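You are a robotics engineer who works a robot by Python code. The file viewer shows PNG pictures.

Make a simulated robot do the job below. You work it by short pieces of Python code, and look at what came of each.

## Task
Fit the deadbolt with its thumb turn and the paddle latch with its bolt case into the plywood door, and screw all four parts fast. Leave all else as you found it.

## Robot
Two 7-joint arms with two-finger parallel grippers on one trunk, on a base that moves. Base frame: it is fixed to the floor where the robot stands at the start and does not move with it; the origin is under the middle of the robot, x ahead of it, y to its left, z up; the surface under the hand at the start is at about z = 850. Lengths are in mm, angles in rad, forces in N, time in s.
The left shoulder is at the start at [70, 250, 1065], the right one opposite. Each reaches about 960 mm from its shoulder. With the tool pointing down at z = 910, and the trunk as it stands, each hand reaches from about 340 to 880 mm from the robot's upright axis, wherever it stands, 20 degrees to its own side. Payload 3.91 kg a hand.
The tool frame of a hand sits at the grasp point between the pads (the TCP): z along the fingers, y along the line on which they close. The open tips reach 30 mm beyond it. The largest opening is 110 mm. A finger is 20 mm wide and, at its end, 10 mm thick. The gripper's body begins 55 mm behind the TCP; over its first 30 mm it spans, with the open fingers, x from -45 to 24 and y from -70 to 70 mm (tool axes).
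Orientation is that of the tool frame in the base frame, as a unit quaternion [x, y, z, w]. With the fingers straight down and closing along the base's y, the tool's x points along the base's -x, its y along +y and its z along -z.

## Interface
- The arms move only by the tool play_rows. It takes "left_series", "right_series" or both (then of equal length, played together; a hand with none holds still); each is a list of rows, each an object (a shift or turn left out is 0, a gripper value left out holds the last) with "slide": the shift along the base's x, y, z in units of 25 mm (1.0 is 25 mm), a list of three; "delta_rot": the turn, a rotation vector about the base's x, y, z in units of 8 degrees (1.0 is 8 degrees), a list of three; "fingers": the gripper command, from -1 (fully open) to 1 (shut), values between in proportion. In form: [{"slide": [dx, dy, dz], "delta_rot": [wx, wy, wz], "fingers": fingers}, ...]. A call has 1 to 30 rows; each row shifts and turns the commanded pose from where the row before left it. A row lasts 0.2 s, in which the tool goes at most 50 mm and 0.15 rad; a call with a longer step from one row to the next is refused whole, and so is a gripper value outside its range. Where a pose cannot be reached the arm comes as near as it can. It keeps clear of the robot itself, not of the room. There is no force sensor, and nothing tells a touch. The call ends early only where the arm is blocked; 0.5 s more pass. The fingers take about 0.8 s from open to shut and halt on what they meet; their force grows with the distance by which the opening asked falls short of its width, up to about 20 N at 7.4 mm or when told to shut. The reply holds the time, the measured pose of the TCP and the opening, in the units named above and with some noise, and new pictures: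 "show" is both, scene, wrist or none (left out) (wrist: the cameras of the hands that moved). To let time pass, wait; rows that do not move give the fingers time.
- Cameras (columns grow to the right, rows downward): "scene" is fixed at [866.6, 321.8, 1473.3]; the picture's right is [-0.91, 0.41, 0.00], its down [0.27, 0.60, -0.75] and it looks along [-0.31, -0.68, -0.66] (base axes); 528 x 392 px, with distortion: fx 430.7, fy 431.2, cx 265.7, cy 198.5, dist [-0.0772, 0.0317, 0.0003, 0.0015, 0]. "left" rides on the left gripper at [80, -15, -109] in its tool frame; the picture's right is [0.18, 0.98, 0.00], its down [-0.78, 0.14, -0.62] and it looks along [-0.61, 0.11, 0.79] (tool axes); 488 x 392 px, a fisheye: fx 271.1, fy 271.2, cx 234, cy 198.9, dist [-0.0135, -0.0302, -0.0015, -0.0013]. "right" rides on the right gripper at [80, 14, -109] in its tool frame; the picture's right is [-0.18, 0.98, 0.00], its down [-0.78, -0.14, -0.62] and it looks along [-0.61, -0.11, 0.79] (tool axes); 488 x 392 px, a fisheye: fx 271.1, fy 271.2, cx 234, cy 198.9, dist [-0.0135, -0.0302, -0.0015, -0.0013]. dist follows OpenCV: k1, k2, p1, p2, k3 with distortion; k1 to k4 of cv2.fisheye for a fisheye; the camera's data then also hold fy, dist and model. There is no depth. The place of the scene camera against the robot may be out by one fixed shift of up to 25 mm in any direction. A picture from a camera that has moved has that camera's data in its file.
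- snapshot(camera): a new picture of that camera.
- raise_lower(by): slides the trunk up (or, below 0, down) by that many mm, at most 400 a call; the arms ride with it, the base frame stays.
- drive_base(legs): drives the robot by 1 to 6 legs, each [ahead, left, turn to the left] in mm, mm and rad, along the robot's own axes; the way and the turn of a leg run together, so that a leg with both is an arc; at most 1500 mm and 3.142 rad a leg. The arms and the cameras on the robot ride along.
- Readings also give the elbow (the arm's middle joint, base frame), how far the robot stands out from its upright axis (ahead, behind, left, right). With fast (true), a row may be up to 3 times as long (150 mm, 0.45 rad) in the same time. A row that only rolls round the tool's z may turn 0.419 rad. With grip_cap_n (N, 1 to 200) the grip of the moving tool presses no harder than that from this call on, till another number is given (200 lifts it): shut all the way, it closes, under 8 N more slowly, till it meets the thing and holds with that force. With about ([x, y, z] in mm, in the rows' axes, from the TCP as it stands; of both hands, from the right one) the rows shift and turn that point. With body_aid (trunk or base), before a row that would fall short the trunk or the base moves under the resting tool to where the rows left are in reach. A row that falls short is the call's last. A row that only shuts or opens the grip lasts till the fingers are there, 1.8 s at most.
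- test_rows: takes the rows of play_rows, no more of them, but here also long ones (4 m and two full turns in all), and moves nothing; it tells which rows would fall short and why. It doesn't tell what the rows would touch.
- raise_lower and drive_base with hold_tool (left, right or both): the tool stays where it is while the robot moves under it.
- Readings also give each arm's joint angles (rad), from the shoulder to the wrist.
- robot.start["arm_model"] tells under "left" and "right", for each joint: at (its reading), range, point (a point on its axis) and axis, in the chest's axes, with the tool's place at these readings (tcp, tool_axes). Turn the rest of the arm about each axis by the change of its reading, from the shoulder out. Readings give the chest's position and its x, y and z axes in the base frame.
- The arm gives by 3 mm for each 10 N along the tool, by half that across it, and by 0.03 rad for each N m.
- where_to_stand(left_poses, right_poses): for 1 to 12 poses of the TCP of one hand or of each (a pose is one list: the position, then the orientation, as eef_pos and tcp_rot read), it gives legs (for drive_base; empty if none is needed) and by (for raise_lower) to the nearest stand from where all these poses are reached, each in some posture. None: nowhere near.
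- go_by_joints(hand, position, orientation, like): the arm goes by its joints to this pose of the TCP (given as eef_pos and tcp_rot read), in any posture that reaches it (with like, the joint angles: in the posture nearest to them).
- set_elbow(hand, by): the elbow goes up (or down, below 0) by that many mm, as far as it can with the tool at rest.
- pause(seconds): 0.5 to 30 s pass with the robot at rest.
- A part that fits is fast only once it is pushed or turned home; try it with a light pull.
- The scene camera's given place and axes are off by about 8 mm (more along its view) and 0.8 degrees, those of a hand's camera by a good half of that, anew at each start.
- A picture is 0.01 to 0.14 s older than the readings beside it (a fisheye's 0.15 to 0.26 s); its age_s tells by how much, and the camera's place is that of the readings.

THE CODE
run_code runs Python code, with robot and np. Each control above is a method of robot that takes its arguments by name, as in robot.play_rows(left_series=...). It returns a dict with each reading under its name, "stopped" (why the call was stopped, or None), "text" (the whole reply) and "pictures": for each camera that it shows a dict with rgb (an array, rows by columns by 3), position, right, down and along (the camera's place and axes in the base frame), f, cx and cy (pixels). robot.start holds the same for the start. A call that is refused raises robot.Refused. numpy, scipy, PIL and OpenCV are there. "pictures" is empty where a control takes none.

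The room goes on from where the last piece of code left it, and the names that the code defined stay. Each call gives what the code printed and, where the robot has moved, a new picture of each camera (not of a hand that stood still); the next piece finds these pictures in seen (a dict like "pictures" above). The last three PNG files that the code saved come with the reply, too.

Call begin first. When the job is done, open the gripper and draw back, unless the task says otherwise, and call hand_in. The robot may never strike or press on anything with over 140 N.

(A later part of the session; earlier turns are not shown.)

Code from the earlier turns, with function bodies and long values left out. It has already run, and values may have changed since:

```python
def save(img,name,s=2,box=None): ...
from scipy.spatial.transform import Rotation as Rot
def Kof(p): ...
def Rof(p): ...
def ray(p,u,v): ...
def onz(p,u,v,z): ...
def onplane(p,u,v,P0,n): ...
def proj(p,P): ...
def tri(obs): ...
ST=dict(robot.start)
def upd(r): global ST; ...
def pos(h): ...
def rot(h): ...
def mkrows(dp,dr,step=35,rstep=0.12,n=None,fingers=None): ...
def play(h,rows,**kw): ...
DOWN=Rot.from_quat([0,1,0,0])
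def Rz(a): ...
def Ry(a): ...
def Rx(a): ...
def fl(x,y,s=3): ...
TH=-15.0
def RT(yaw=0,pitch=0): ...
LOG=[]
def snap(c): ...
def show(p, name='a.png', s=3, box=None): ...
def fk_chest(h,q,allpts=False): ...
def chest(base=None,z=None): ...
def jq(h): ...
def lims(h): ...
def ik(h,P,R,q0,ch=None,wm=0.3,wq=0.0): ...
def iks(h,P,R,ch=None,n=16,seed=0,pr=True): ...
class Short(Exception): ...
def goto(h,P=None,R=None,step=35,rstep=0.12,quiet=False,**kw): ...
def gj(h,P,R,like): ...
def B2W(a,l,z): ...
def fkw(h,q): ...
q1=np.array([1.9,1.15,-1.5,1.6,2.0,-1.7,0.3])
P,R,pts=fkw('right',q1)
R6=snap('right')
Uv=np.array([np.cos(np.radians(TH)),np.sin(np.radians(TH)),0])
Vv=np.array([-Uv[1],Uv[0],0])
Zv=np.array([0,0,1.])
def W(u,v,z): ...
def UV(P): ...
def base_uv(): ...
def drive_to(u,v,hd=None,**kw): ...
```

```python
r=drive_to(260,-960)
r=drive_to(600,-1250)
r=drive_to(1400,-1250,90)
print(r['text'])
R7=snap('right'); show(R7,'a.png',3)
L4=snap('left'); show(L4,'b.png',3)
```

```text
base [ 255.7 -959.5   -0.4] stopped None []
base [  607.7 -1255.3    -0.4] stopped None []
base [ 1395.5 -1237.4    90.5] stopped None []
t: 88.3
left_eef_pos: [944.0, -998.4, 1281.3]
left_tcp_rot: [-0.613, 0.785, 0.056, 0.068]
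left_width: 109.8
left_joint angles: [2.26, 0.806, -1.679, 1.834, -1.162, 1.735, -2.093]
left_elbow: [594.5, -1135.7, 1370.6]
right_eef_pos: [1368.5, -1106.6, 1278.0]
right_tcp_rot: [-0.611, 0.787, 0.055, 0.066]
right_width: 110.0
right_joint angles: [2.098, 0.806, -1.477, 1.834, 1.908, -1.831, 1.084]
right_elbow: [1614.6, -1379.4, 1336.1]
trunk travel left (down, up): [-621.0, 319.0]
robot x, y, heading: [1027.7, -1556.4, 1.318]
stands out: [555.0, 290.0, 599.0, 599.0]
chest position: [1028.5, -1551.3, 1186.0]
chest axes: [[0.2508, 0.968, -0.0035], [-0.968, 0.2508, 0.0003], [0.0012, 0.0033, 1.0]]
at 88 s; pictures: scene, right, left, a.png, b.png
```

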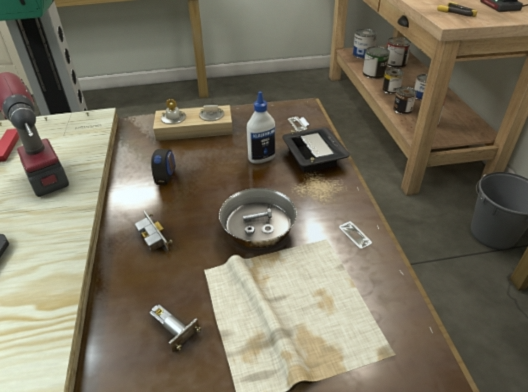

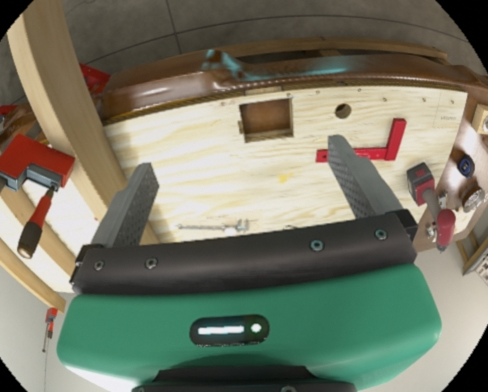

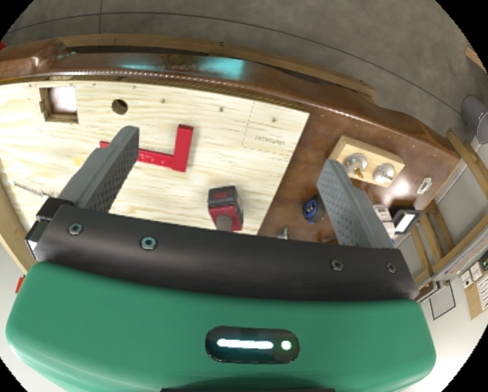

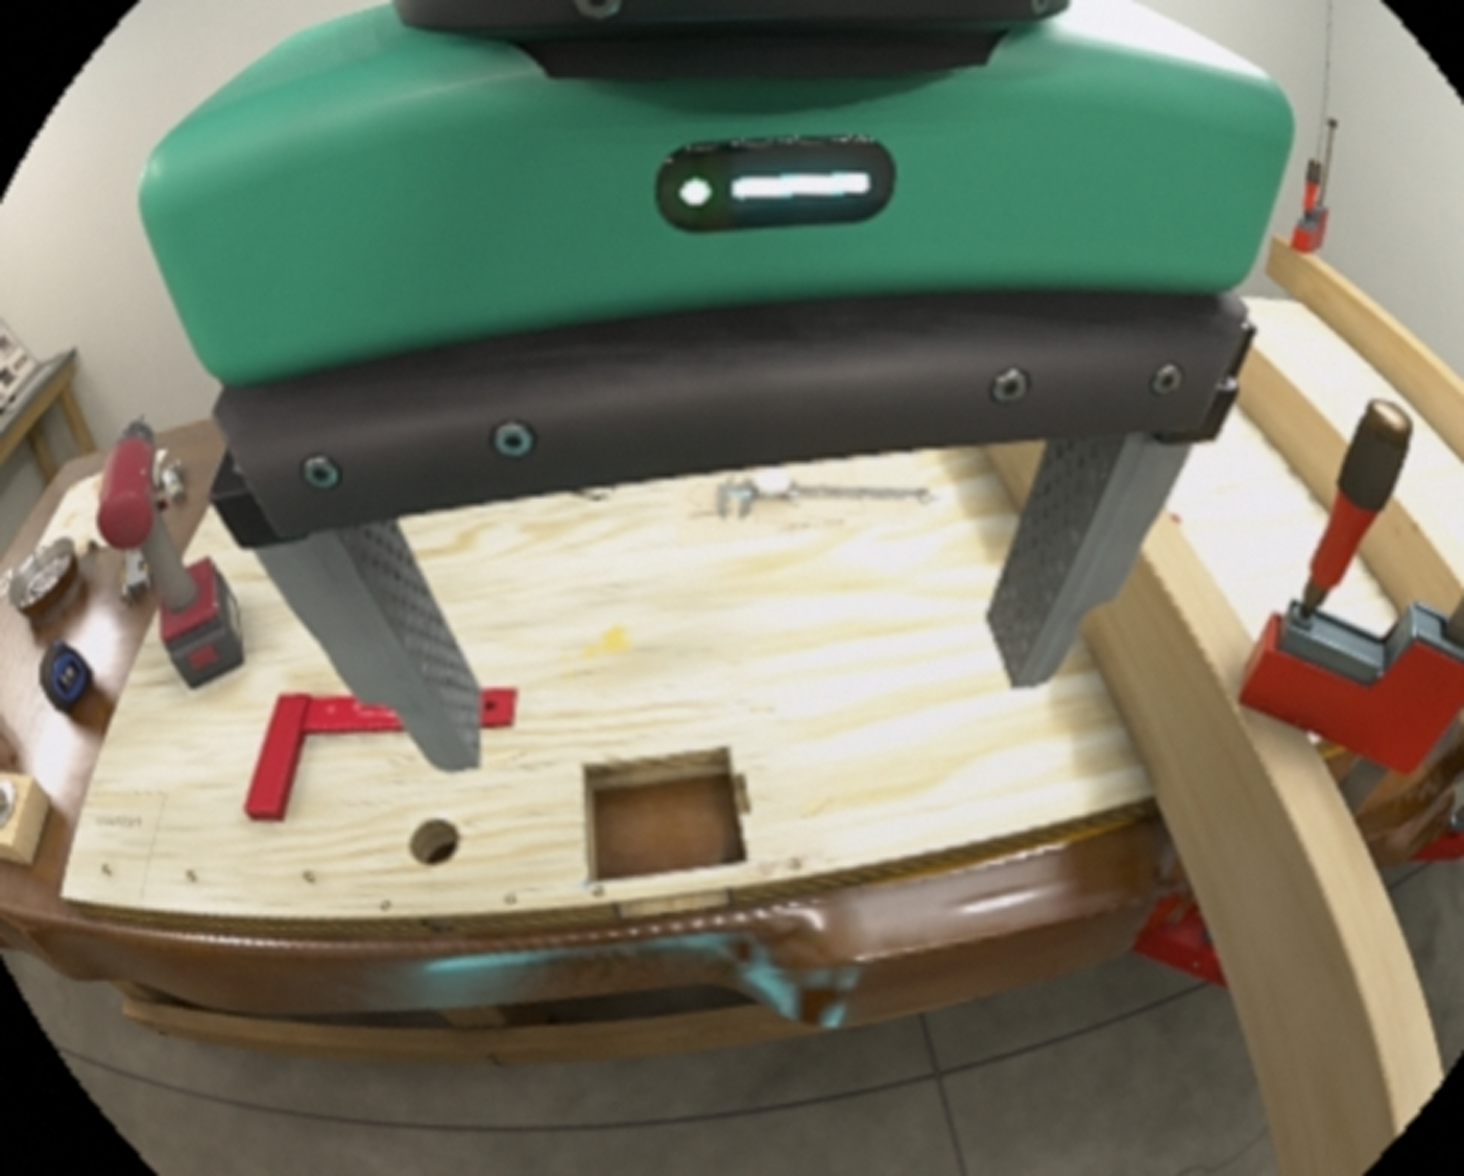

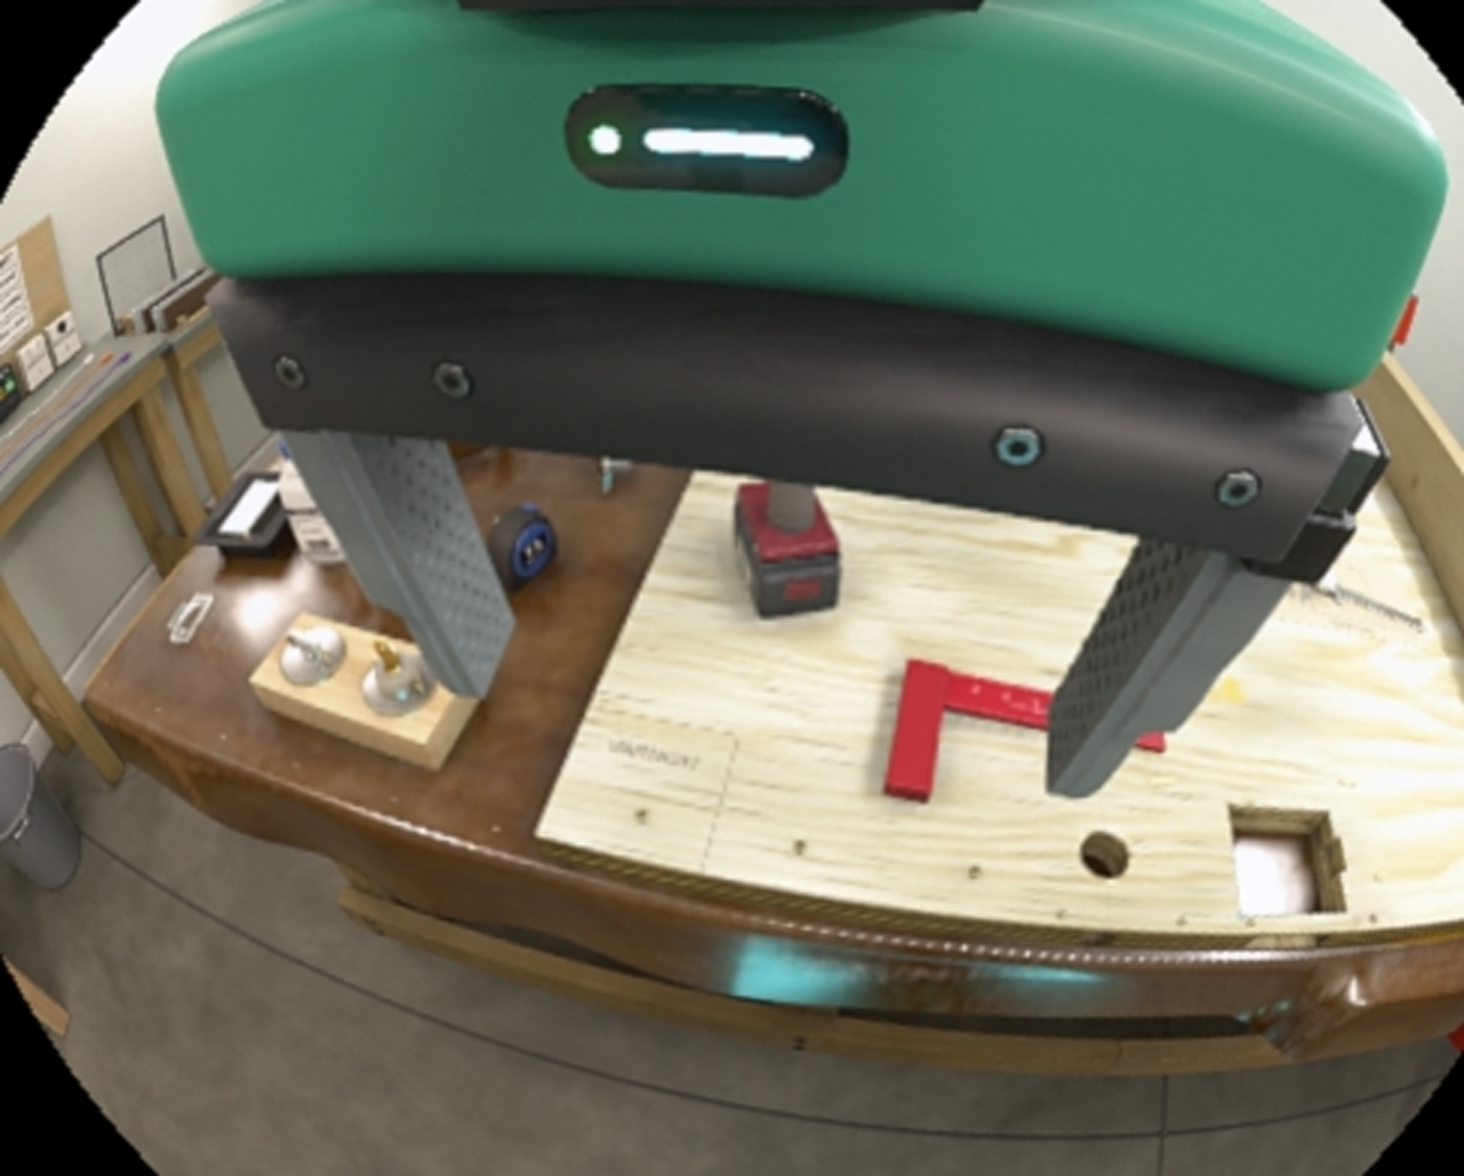

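```python
for n,(x,y) in dict(bore=(434,841),c1=(584,766),c2=(730,747),c3=(747,860),c4=(587,880),beamdoor=(1155,797),doorcorner=(63,897)).items():
    print(n,UV(onz(R7,*fl(x,y),888)))
for n,(x,y) in dict(beambot=(1275,1170)).items():
    print(n,UV(onz(R7,*fl(x,y),888)))
for n,(x,y) in dict(beamtop=(1390,1170),bt2=(1245,800)).items():
    print(n,UV(onz(R7,*fl(x,y),980)))
print(UV(tri([(R7,*fl(434,841)),(L4,*fl(1104,853))])[0]), UV(tri([(R7,*fl(63,897)),(L4,*fl(536,834))])[0]))
r=goto('right',W(1560,-800,1280),RT(0,0))
R8=snap('right'); show(R8,'a.png',2)
```

```text
bore [1391.4 -516.   888. ]
c1 [1505.4 -463.9  888. ]
c2 [1613.6 -464.9  888. ]
c3 [1611.2 -559.5  888. ]
c4 [1503.7 -558.5  888. ]
beamdoor [1908.5 -581.9  888. ]
doorcorner [ 999.1 -572.9  888. ]
beambot [1886.8 -887.3  888. ]
beamtop [1909.5 -931.5  980. ]
bt2 [1908.7 -647.8  980. ]
[1391.2 -517.1  886.6] [ 991.7 -572.4  880.8]
right at [ 1298.7 -1177.7  1280. ] err [-1.1 -1.2  0. ] roterr 0.37 w 110.0
at 91 s; pictures: scene, right, a.png
```

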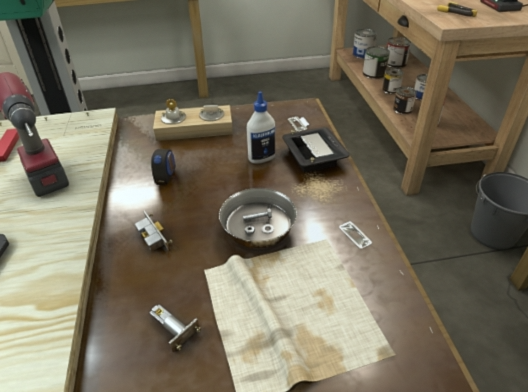

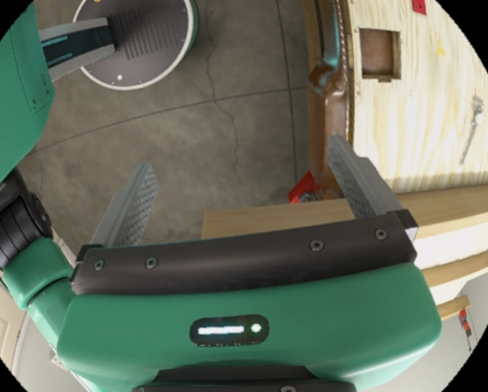

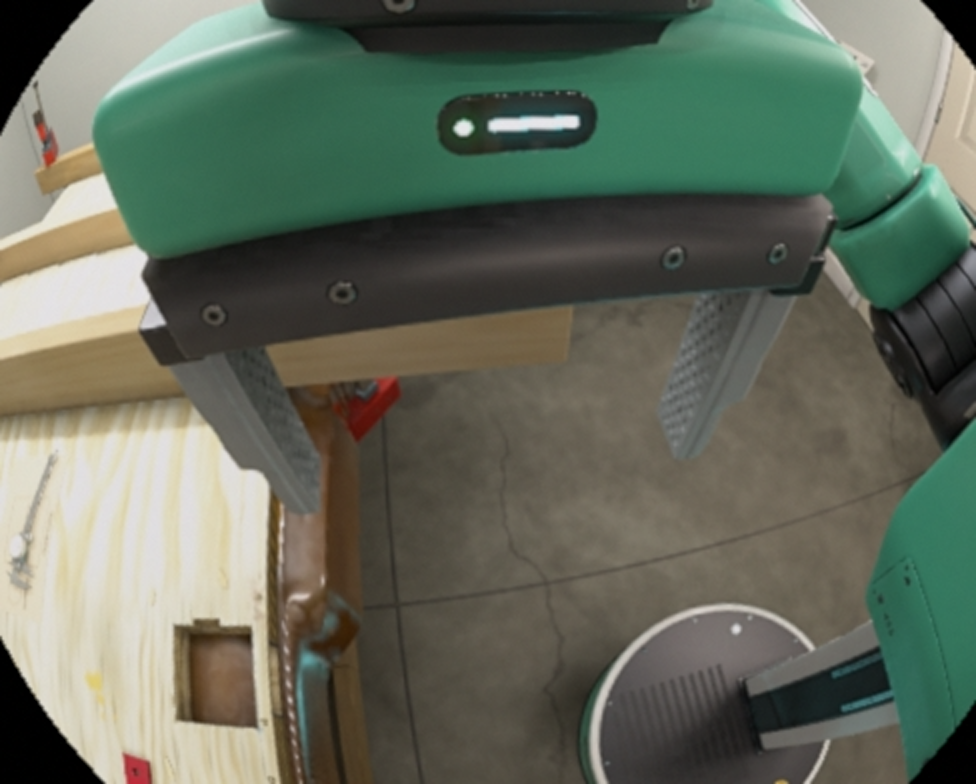

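```python
print('beam end',UV(onz(R8,*fl(567,358,2),888)))
r=goto('right',W(1540,-780,1200),RT(90,20))
r=goto('right',W(1540,-700,980),RT(90,25))
R9=snap('right'); show(R9,'a.png',3)
print(UV(ST['right_elbow']),jq('right').round(2).tolist())
```

```text
beam end [1892.7 -939.6  888. ]
right at [ 1287.8 -1151.7  1202.5] err [2.2 0.3 2.5] roterr 0.46 w 110.0
right at [ 1306.9 -1073.8   976.9] err [ 0.5  0.9 -3.1] roterr 0.33 w 110.0
[1895.7 -855.3 1236.3] [1.74, 0.73, -1.88, 2.17, 1.12, -1.3, 1.54]
at 97 s; pictures: scene, right, a.png
```

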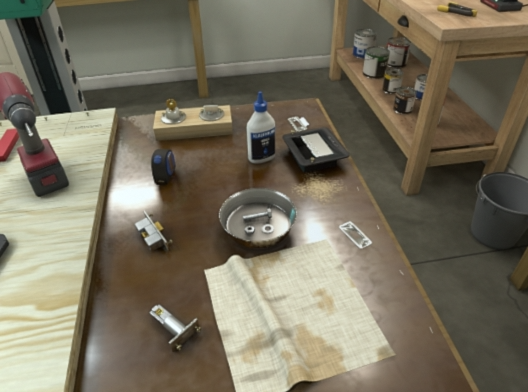

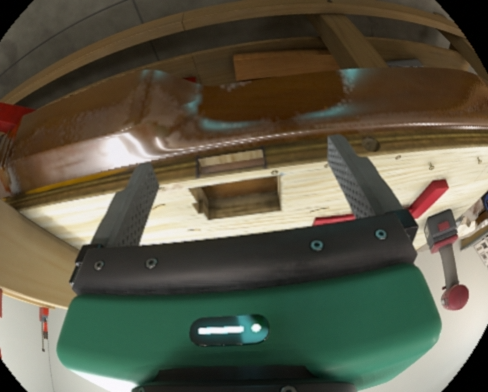

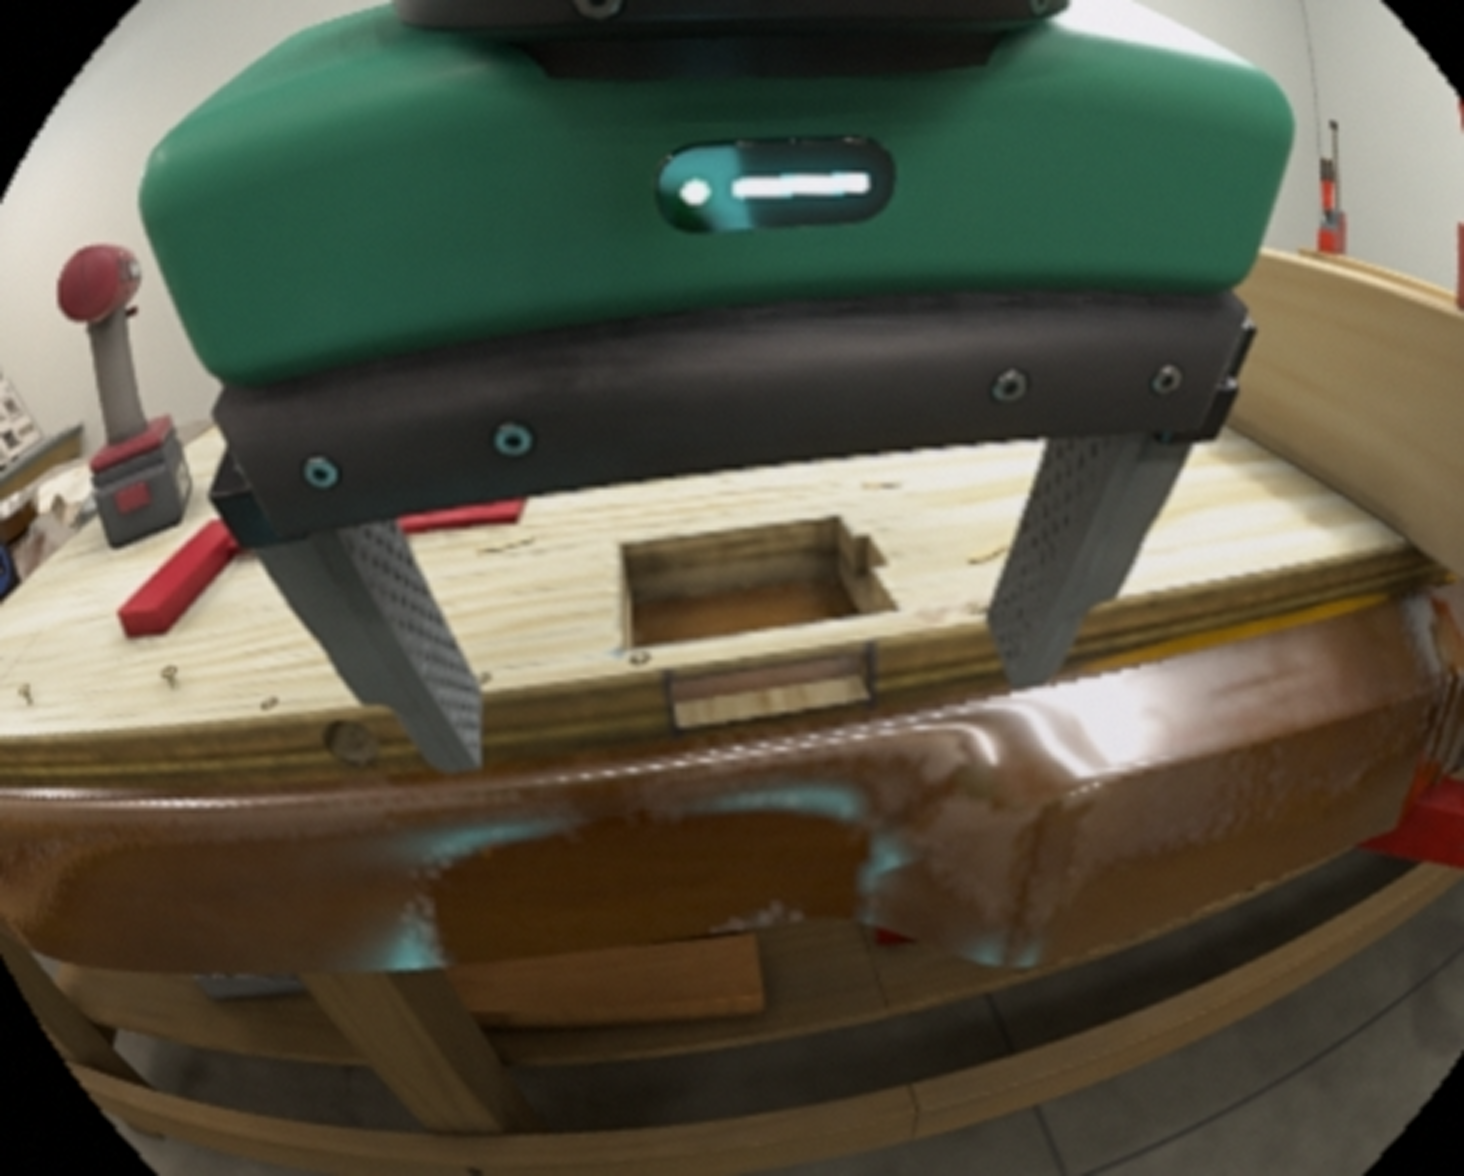

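```python
r=goto('right',W(1540,-760,1200),RT(90,15))
r=drive_to(1270,-1100,90)
print(UV(pos('right')),UV(pos('left')),UV(ST['right_elbow']),UV(ST['left_elbow']))
r=goto('right',W(1430,-350,1200),RT(90,10))
R10=snap('right'); show(R10,'a.png',3)
print(UV(ST['right_elbow']),jq('right').round(2).tolist())
```

```text
right at [ 1291.4 -1133.9  1202.2] err [ 0.6 -1.2  2.2] roterr 0.53 w 110.0
base [ 1266.7 -1099.2    90. ] stopped None []
[1419.2 -621.2 1202. ] [1046.5 -579.  1282.9] [1777.2 -759.2 1340.2] [ 740.3 -802.1 1372.3]
right at [1289.5 -707.2 1197.8] err [-1.2  1.  -2.2] roterr 0.25 w 110.0
[1658.9 -672.5 1318.8] [1.91, 0.41, -1.65, 1.13, 1.71, -1.62, 0.72]
at 103 s; pictures: scene, right, left, a.png
```

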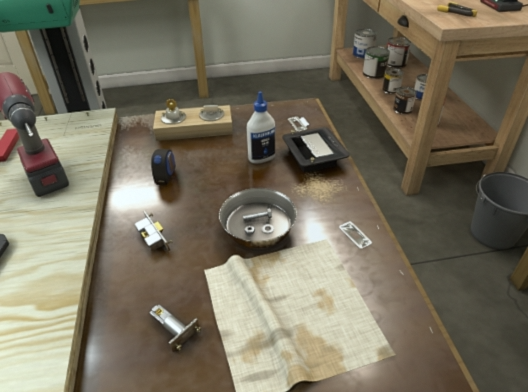

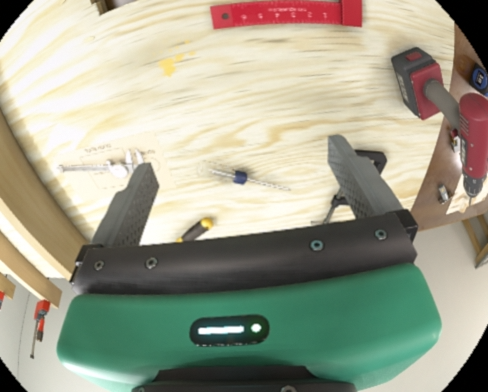

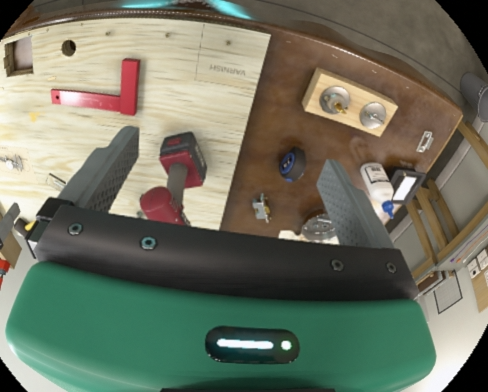

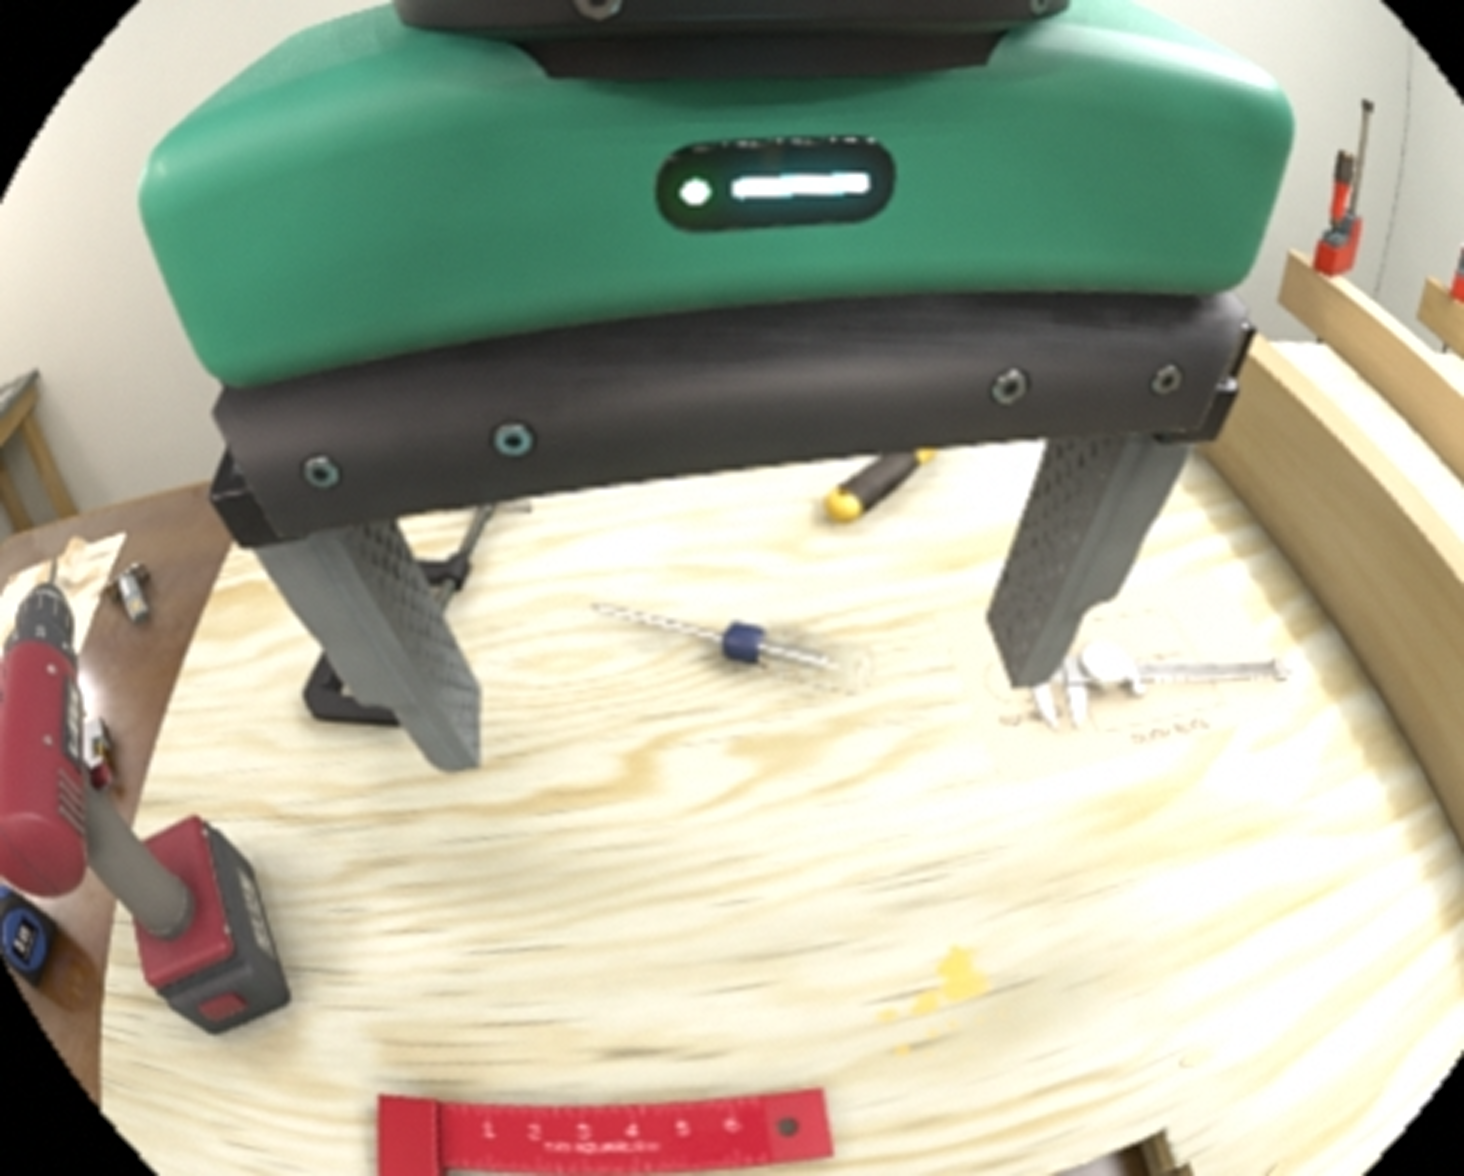

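```python
print(UV(onz(R10,*fl(595,607),895)),UV(onz(R10,*fl(870,672),895)),UV(onz(R10,*fl(215,1030),888)))
r=drive_to(1270,-990,90)
r=goto('right',W(1400,-180,1000),RT(90,10))
R11=snap('right'); show(R11,'a.png',3)
print(UV(ST['right_elbow']),jq('right').round(2).tolist())
```

```text
[1359.5  -21.6  895. ] [1533.6 -119.8  895. ] [1103.3 -324.8  888. ]
base [1275.5 -982.9   90.3] stopped None []
right at [1307.2 -535.1  998.6] err [ 1.5  1.1 -1.4] roterr 0.37 w 110.0
[1607.4 -524.1 1213.7] [1.65, 0.26, -1.74, 0.92, 1.61, -1.36, 0.66]
at 107 s; pictures: scene, right, left, a.png
```

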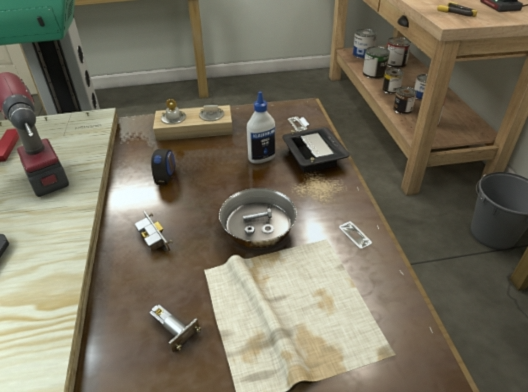

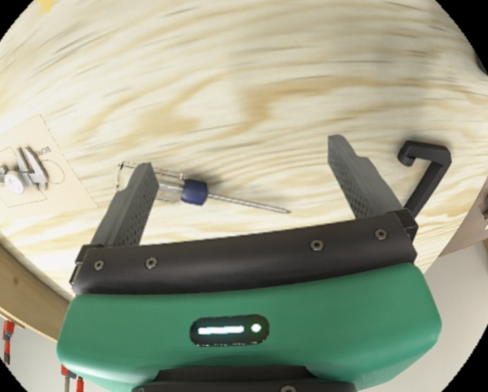

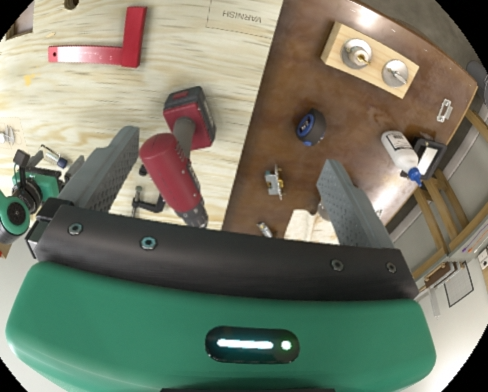

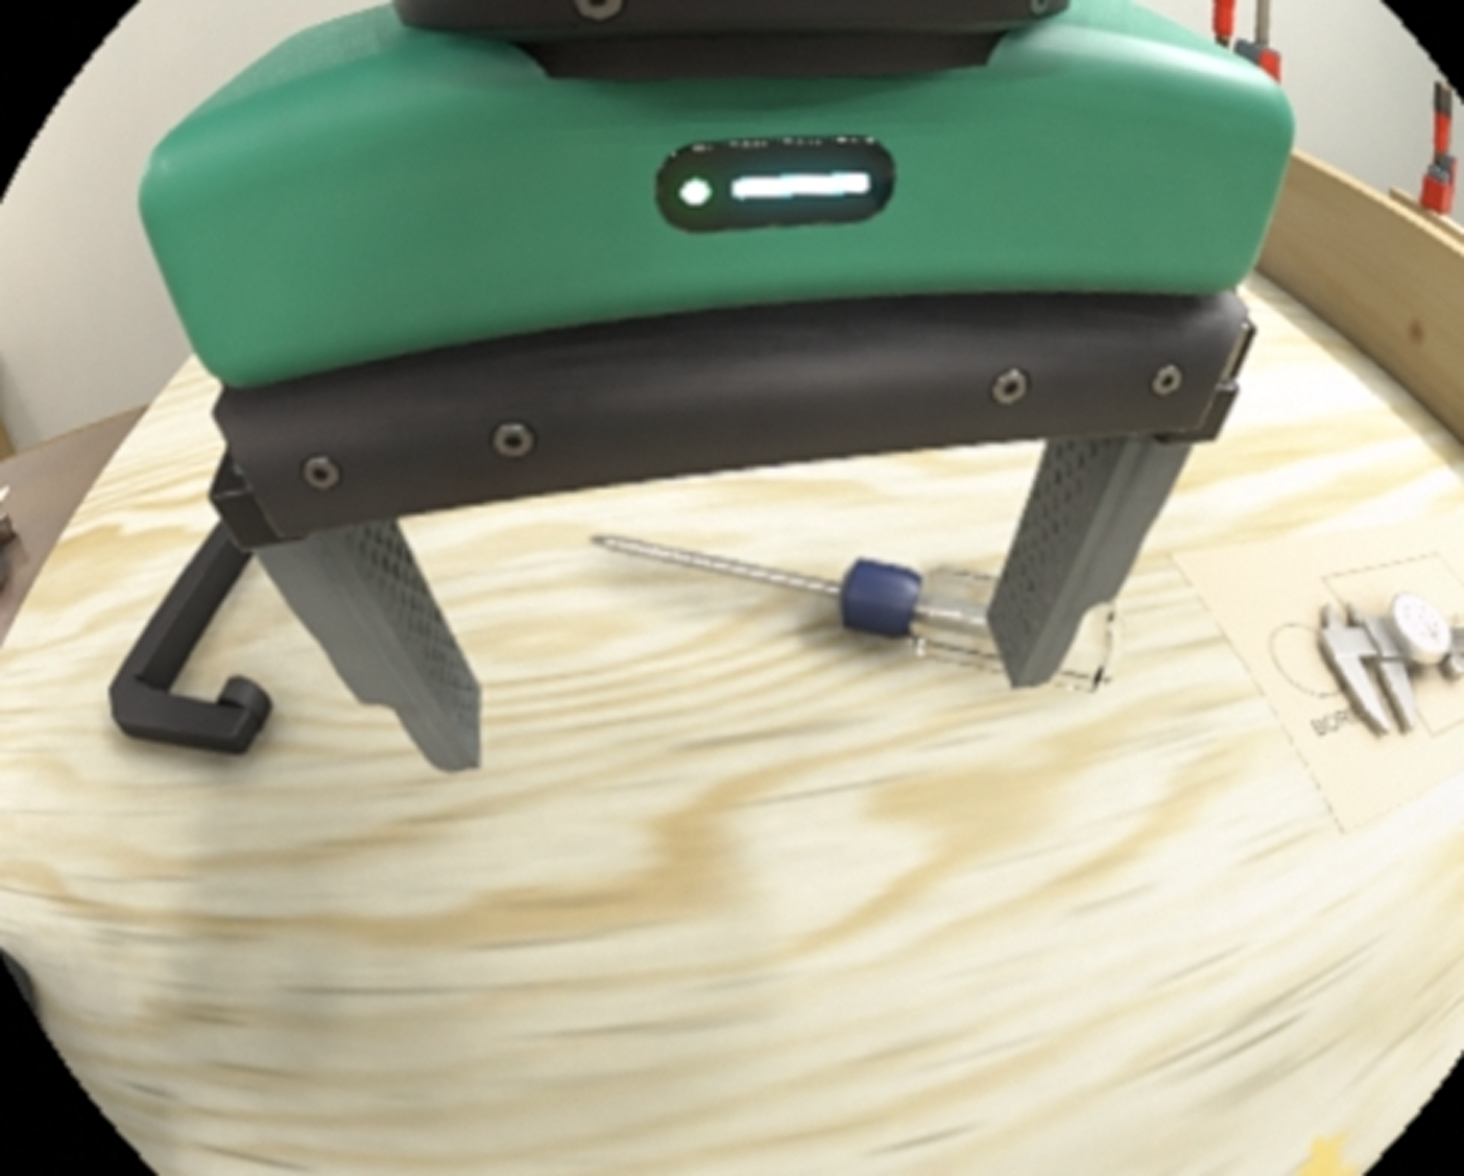

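```python
r=goto('right',W(1400,-280,1120),RT(90,10))
r=goto('right',W(1340,-280,1120),RT(165,10))
r=goto('right',W(1270,-270,1070),RT(165,45))
R12=snap('right'); show(R12,'a.png',3)
print(UV(ST['right_elbow']),jq('right').round(2).tolist())
```

```text
right at [1278.1 -633.7 1123.5] err [-1.7 -0.9  3.5] roterr 0.19 w 110.0
right at [1222.5 -615.8 1118.6] err [ 0.6  1.5 -1.4] roterr 0.39 w 110.0
right at [1156.9 -589.3 1070.8] err [0.1 0.2 0.8] roterr 0.54 w 110.0
[1678.1 -547.7 1154.4] [1.47, 0.45, -1.35, 1.39, 1.76, -1.0, -0.46]
at 113 s; pictures: scene, right, a.png
```

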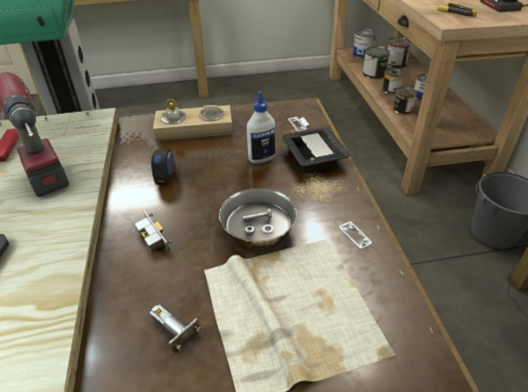

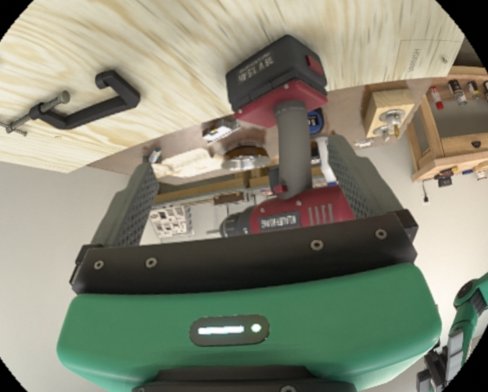

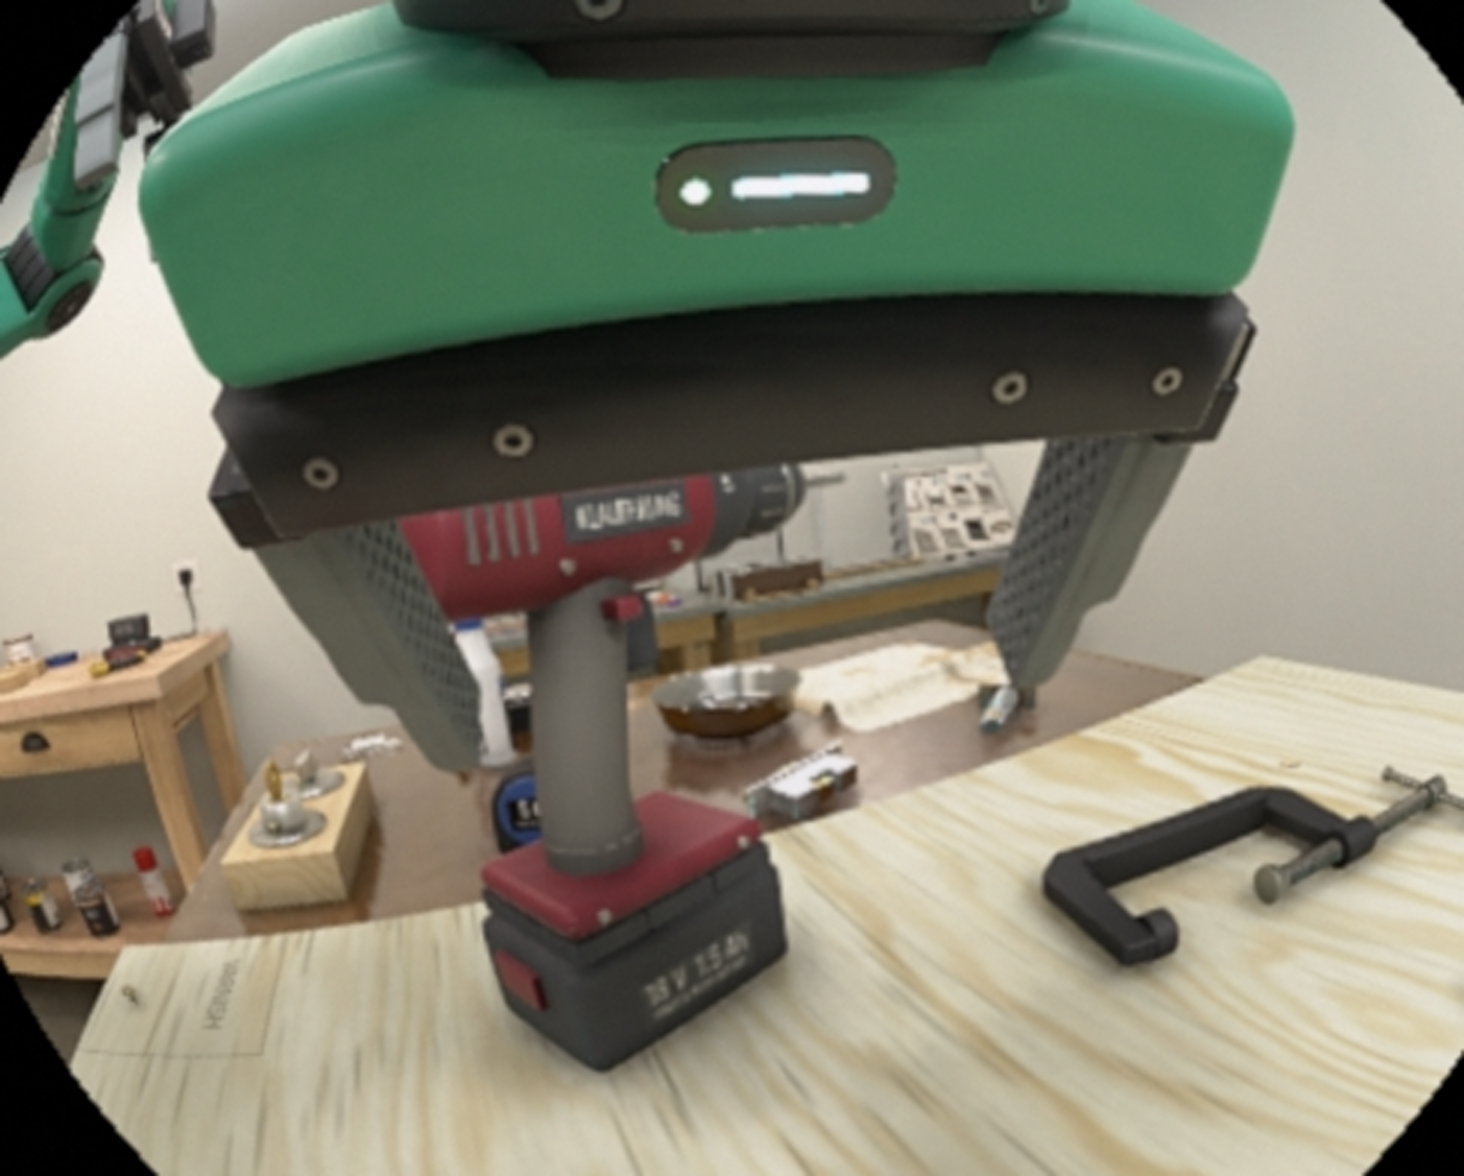

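```python
r=goto('right',W(1380,-330,1130),RT(150,20))
r=goto('right',W(1500,-520,1150),RT(90,0))
ps=[];qs=[]
for i in range(6):
    p=snap('right'); ps.append(p['tp']); qs.append(Rot.from_quat(p['tq']))
print(np.round(np.std(ps,0),2).tolist(), np.round(np.degrees([(q*qs[0].inv()).magnitude() for q in qs]),2).tolist())
for p in LOG[-3:]:
    Rt=Rot.from_quat(p['tq']); print(np.round(Rt.inv().apply(p['position']-p['tp']),2).tolist(),np.round(Rt.inv().apply(p['along']),4).tolist())
r=drive_to(1300,-1100,90)
q=jq('left'); print(q.round(2).tolist(),UV(pos('left')))
q1=q.copy(); q1[4]+=np.pi; q1[5]*=-1; q1[6]+=np.pi
for s in np.linspace(0,1,6):
    P,R,pts=fkw('left',q+(q1-q)*s); print(s,UV(P))
```

```text
right at [1246.6 -674.5 1126.4] err [-1.   1.4 -3.6] roterr 0.50 w 110.0
right at [1316.8 -892.5 1153. ] err [ 2.5 -2.   3. ] roterr 0.26 w 110.0
[0.0, 0.0, 0.0] [0.0, 0.0, 0.0, 0.0, 0.0, 0.0]
[79.39, 14.67, -109.2] [-0.6051, -0.1112, 0.7884]
[79.39, 14.67, -109.2] [-0.6051, -0.1112, 0.7884]
[79.39, 14.67, -109.2] [-0.6051, -0.1112, 0.7884]
base [ 1294.9 -1100.     90. ] stopped None []
[2.27, 0.8, -1.68, 1.82, -1.16, 1.74, -2.1] [1077.9 -582.6 1280.8]
0.0 [1076.2 -585.5 1282.6]
0.2 [1225.8 -622.8 1352.1]
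0.4 [1262.6 -584.2 1486.7]
0.6000000000000001 [1200.2 -479.3 1505.7]
0.8 [1128.2 -458.5 1381.9]
1.0 [1076.2 -585.3 1282.6]
at 119 s; pictures: scene, right, left
```

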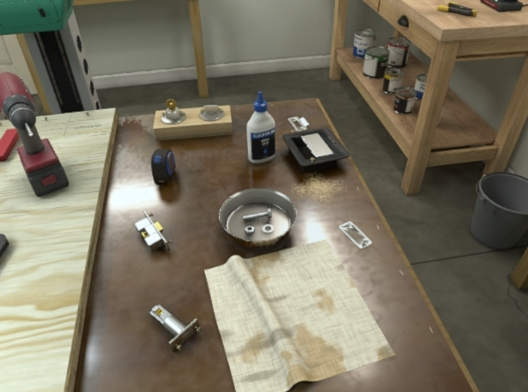

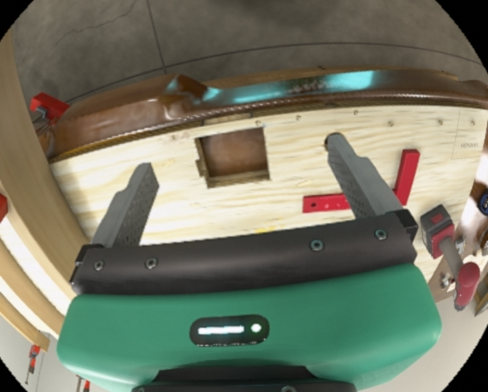

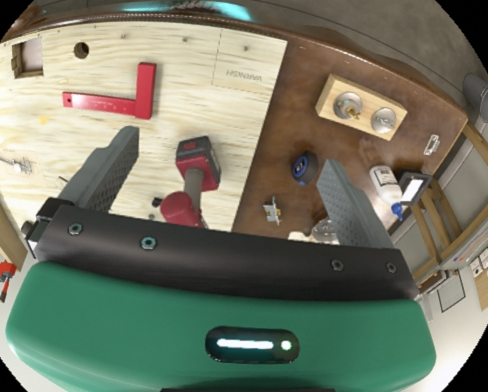

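```python
qm=q+(q1-q)*0.5
for qq in (qm,q1):
    P,R,pts=fkw('left',qq)
    try: gj('left',P,R,qq)
    except robot.Refused as e: print(e); break
ps=[];cs=[];qs=[];al=[]
for i in range(6):
    upd(robot.pause(seconds=0.5)); p=snap('right'); ps.append(p['tp']); cs.append(p['position']); qs.append(Rot.from_quat(p['tq'])); al.append(p['along'])
print(np.round(np.std(ps,0),2).tolist(), np.round(np.std(cs,0),2).tolist(),np.round(np.degrees([(q*qs[0].inv()).magnitude() for q in qs]),2).tolist(),np.round(np.std(al,0),4).tolist())
print(np.array(ps),np.array(cs))
r=robot.snapshot(camera='right'); print(r.keys())
```

```text
left gj at [1057.5 -834.8 1518. ] q [2.27, 0.81, -1.67, 1.83, 0.33, 0.0, -0.44] stopped None
left gj at [ 888.3 -843.9 1281.9] q [2.21, 0.81, -1.6, 1.83, 1.96, -1.79, 1.06] stopped None
[0.0, 0.04, 0.05] [0.04, 0.05, 0.05] [0.0, 0.0, 0.0, 0.0, 0.0, 0.0] [0.0, 0.0, 0.0]
[[ 1313.4 -1012.7  1153.3]
 [ 1313.4 -1012.8  1153.4]
 [ 1313.4 -1012.8  1153.3]
 [ 1313.4 -1012.8  1153.3]
 [ 1313.4 -1012.8  1153.4]
 [ 1313.4 -1012.8  1153.3]] [[ 1276.9 -1085.5  1262.6]
 [ 1276.8 -1085.6  1262.7]
 [ 1276.8 -1085.5  1262.6]
 [ 1276.8 -1085.6  1262.6]
 [ 1276.8 -1085.6  1262.7]
 [ 1276.8 -1085.6  1262.6]]
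dict_keys(['stopped', 'text', 'taken', 'pictures'])
at 129 s; pictures: scene
```

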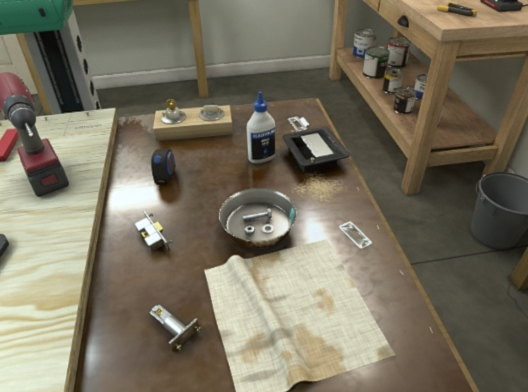

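```python
def look(h,T,yaw,pitch,dist,roll=0,off=22):
    # pose with target T at 'off' deg from tool z towards -x, at distance dist from camera
    R=Rz(TH+yaw)*Ry(-pitch)*Rx(roll)*DOWN
    c=np.array([80,14 if h=='right' else -15,-109.]); d=np.array([-np.sin(np.radians(off)),0,np.cos(np.radians(off))])
    return T-R.apply(c+d*dist),R
def settle_snap(h):
    upd(robot.pause(seconds=0.5)); return snap(h)
T=W(1470,-490,888)
CR=[]
for yaw,pitch,dist,roll in [(90,0,330,0),(90,-20,260,0),(90,20,280,0),(130,0,260,0),(170,-10,280,0),(170,15,300,0),(130,-10,340,15),(50,0,280,0),(20,-10,300,0),(20,10,300,-10),(60,-20,380,0),(90,-5,230,-20),(90,-5,230,20)]:
    P,R=look('right',T,yaw,pitch,dist,roll)
    try: goto('right',P,R,quiet=True)
    except Short: pass
    p=settle_snap('right'); CR.append(p); print(p['id'],UV(pos('right')),UV(ST['right_elbow']))
def sheet(ps,name,cols=4,s=1):
    ims=[p['rgb'][::-1,::-1] if isinstance(p,dict) else p for p in ps]
    while len(ims)%cols: ims.append(np.zeros_like(ims[0]))
    save(np.vstack([np.hstack(ims[i:i+cols]) for i in range(0,len(ims),cols)]),name,s)
sheet(CR,'a.png',4,0.8)
```

```text
24 [1482.6 -533.2 1084.3] [1794.  -736.2 1256.6]
25 [1483.8 -462.4 1019.1] [1730.2 -680.6 1216.9]
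26 [1483.8 -565.7 1022.2] [1833.5 -755.2 1239.9]
27 [1492.4 -493.1 1018.3] [1788.1 -717.4 1233.3]
28 [1471.9 -476.4 1039.7] [1743.1 -690.6 1254.5]
29 [1546.2 -488.7 1045. ] [1847.8 -771.6 1211.4]
30 [1528.8 -457.5 1088.3] [1765.  -703.5 1254.8]
31 [1464.4 -518.8 1037.7] [1773.6 -717.2 1286.4]
32 [1473.3 -502.3 1061.2] [1788.1 -730.6 1286.2]
33 [1406.7 -497.1 1049.5] [1669.8 -677.7 1315.2]
34 [1493.8 -477.5 1137.9] [1759.5 -709.4 1283.3]
35 [1447.3 -486.7  991.1] [1685.4 -663.8 1261. ]
36 [1522.  -488.9  981.2] [1834.1 -755.5 1199.5]
at 158 s; pictures: scene, right, a.png
```

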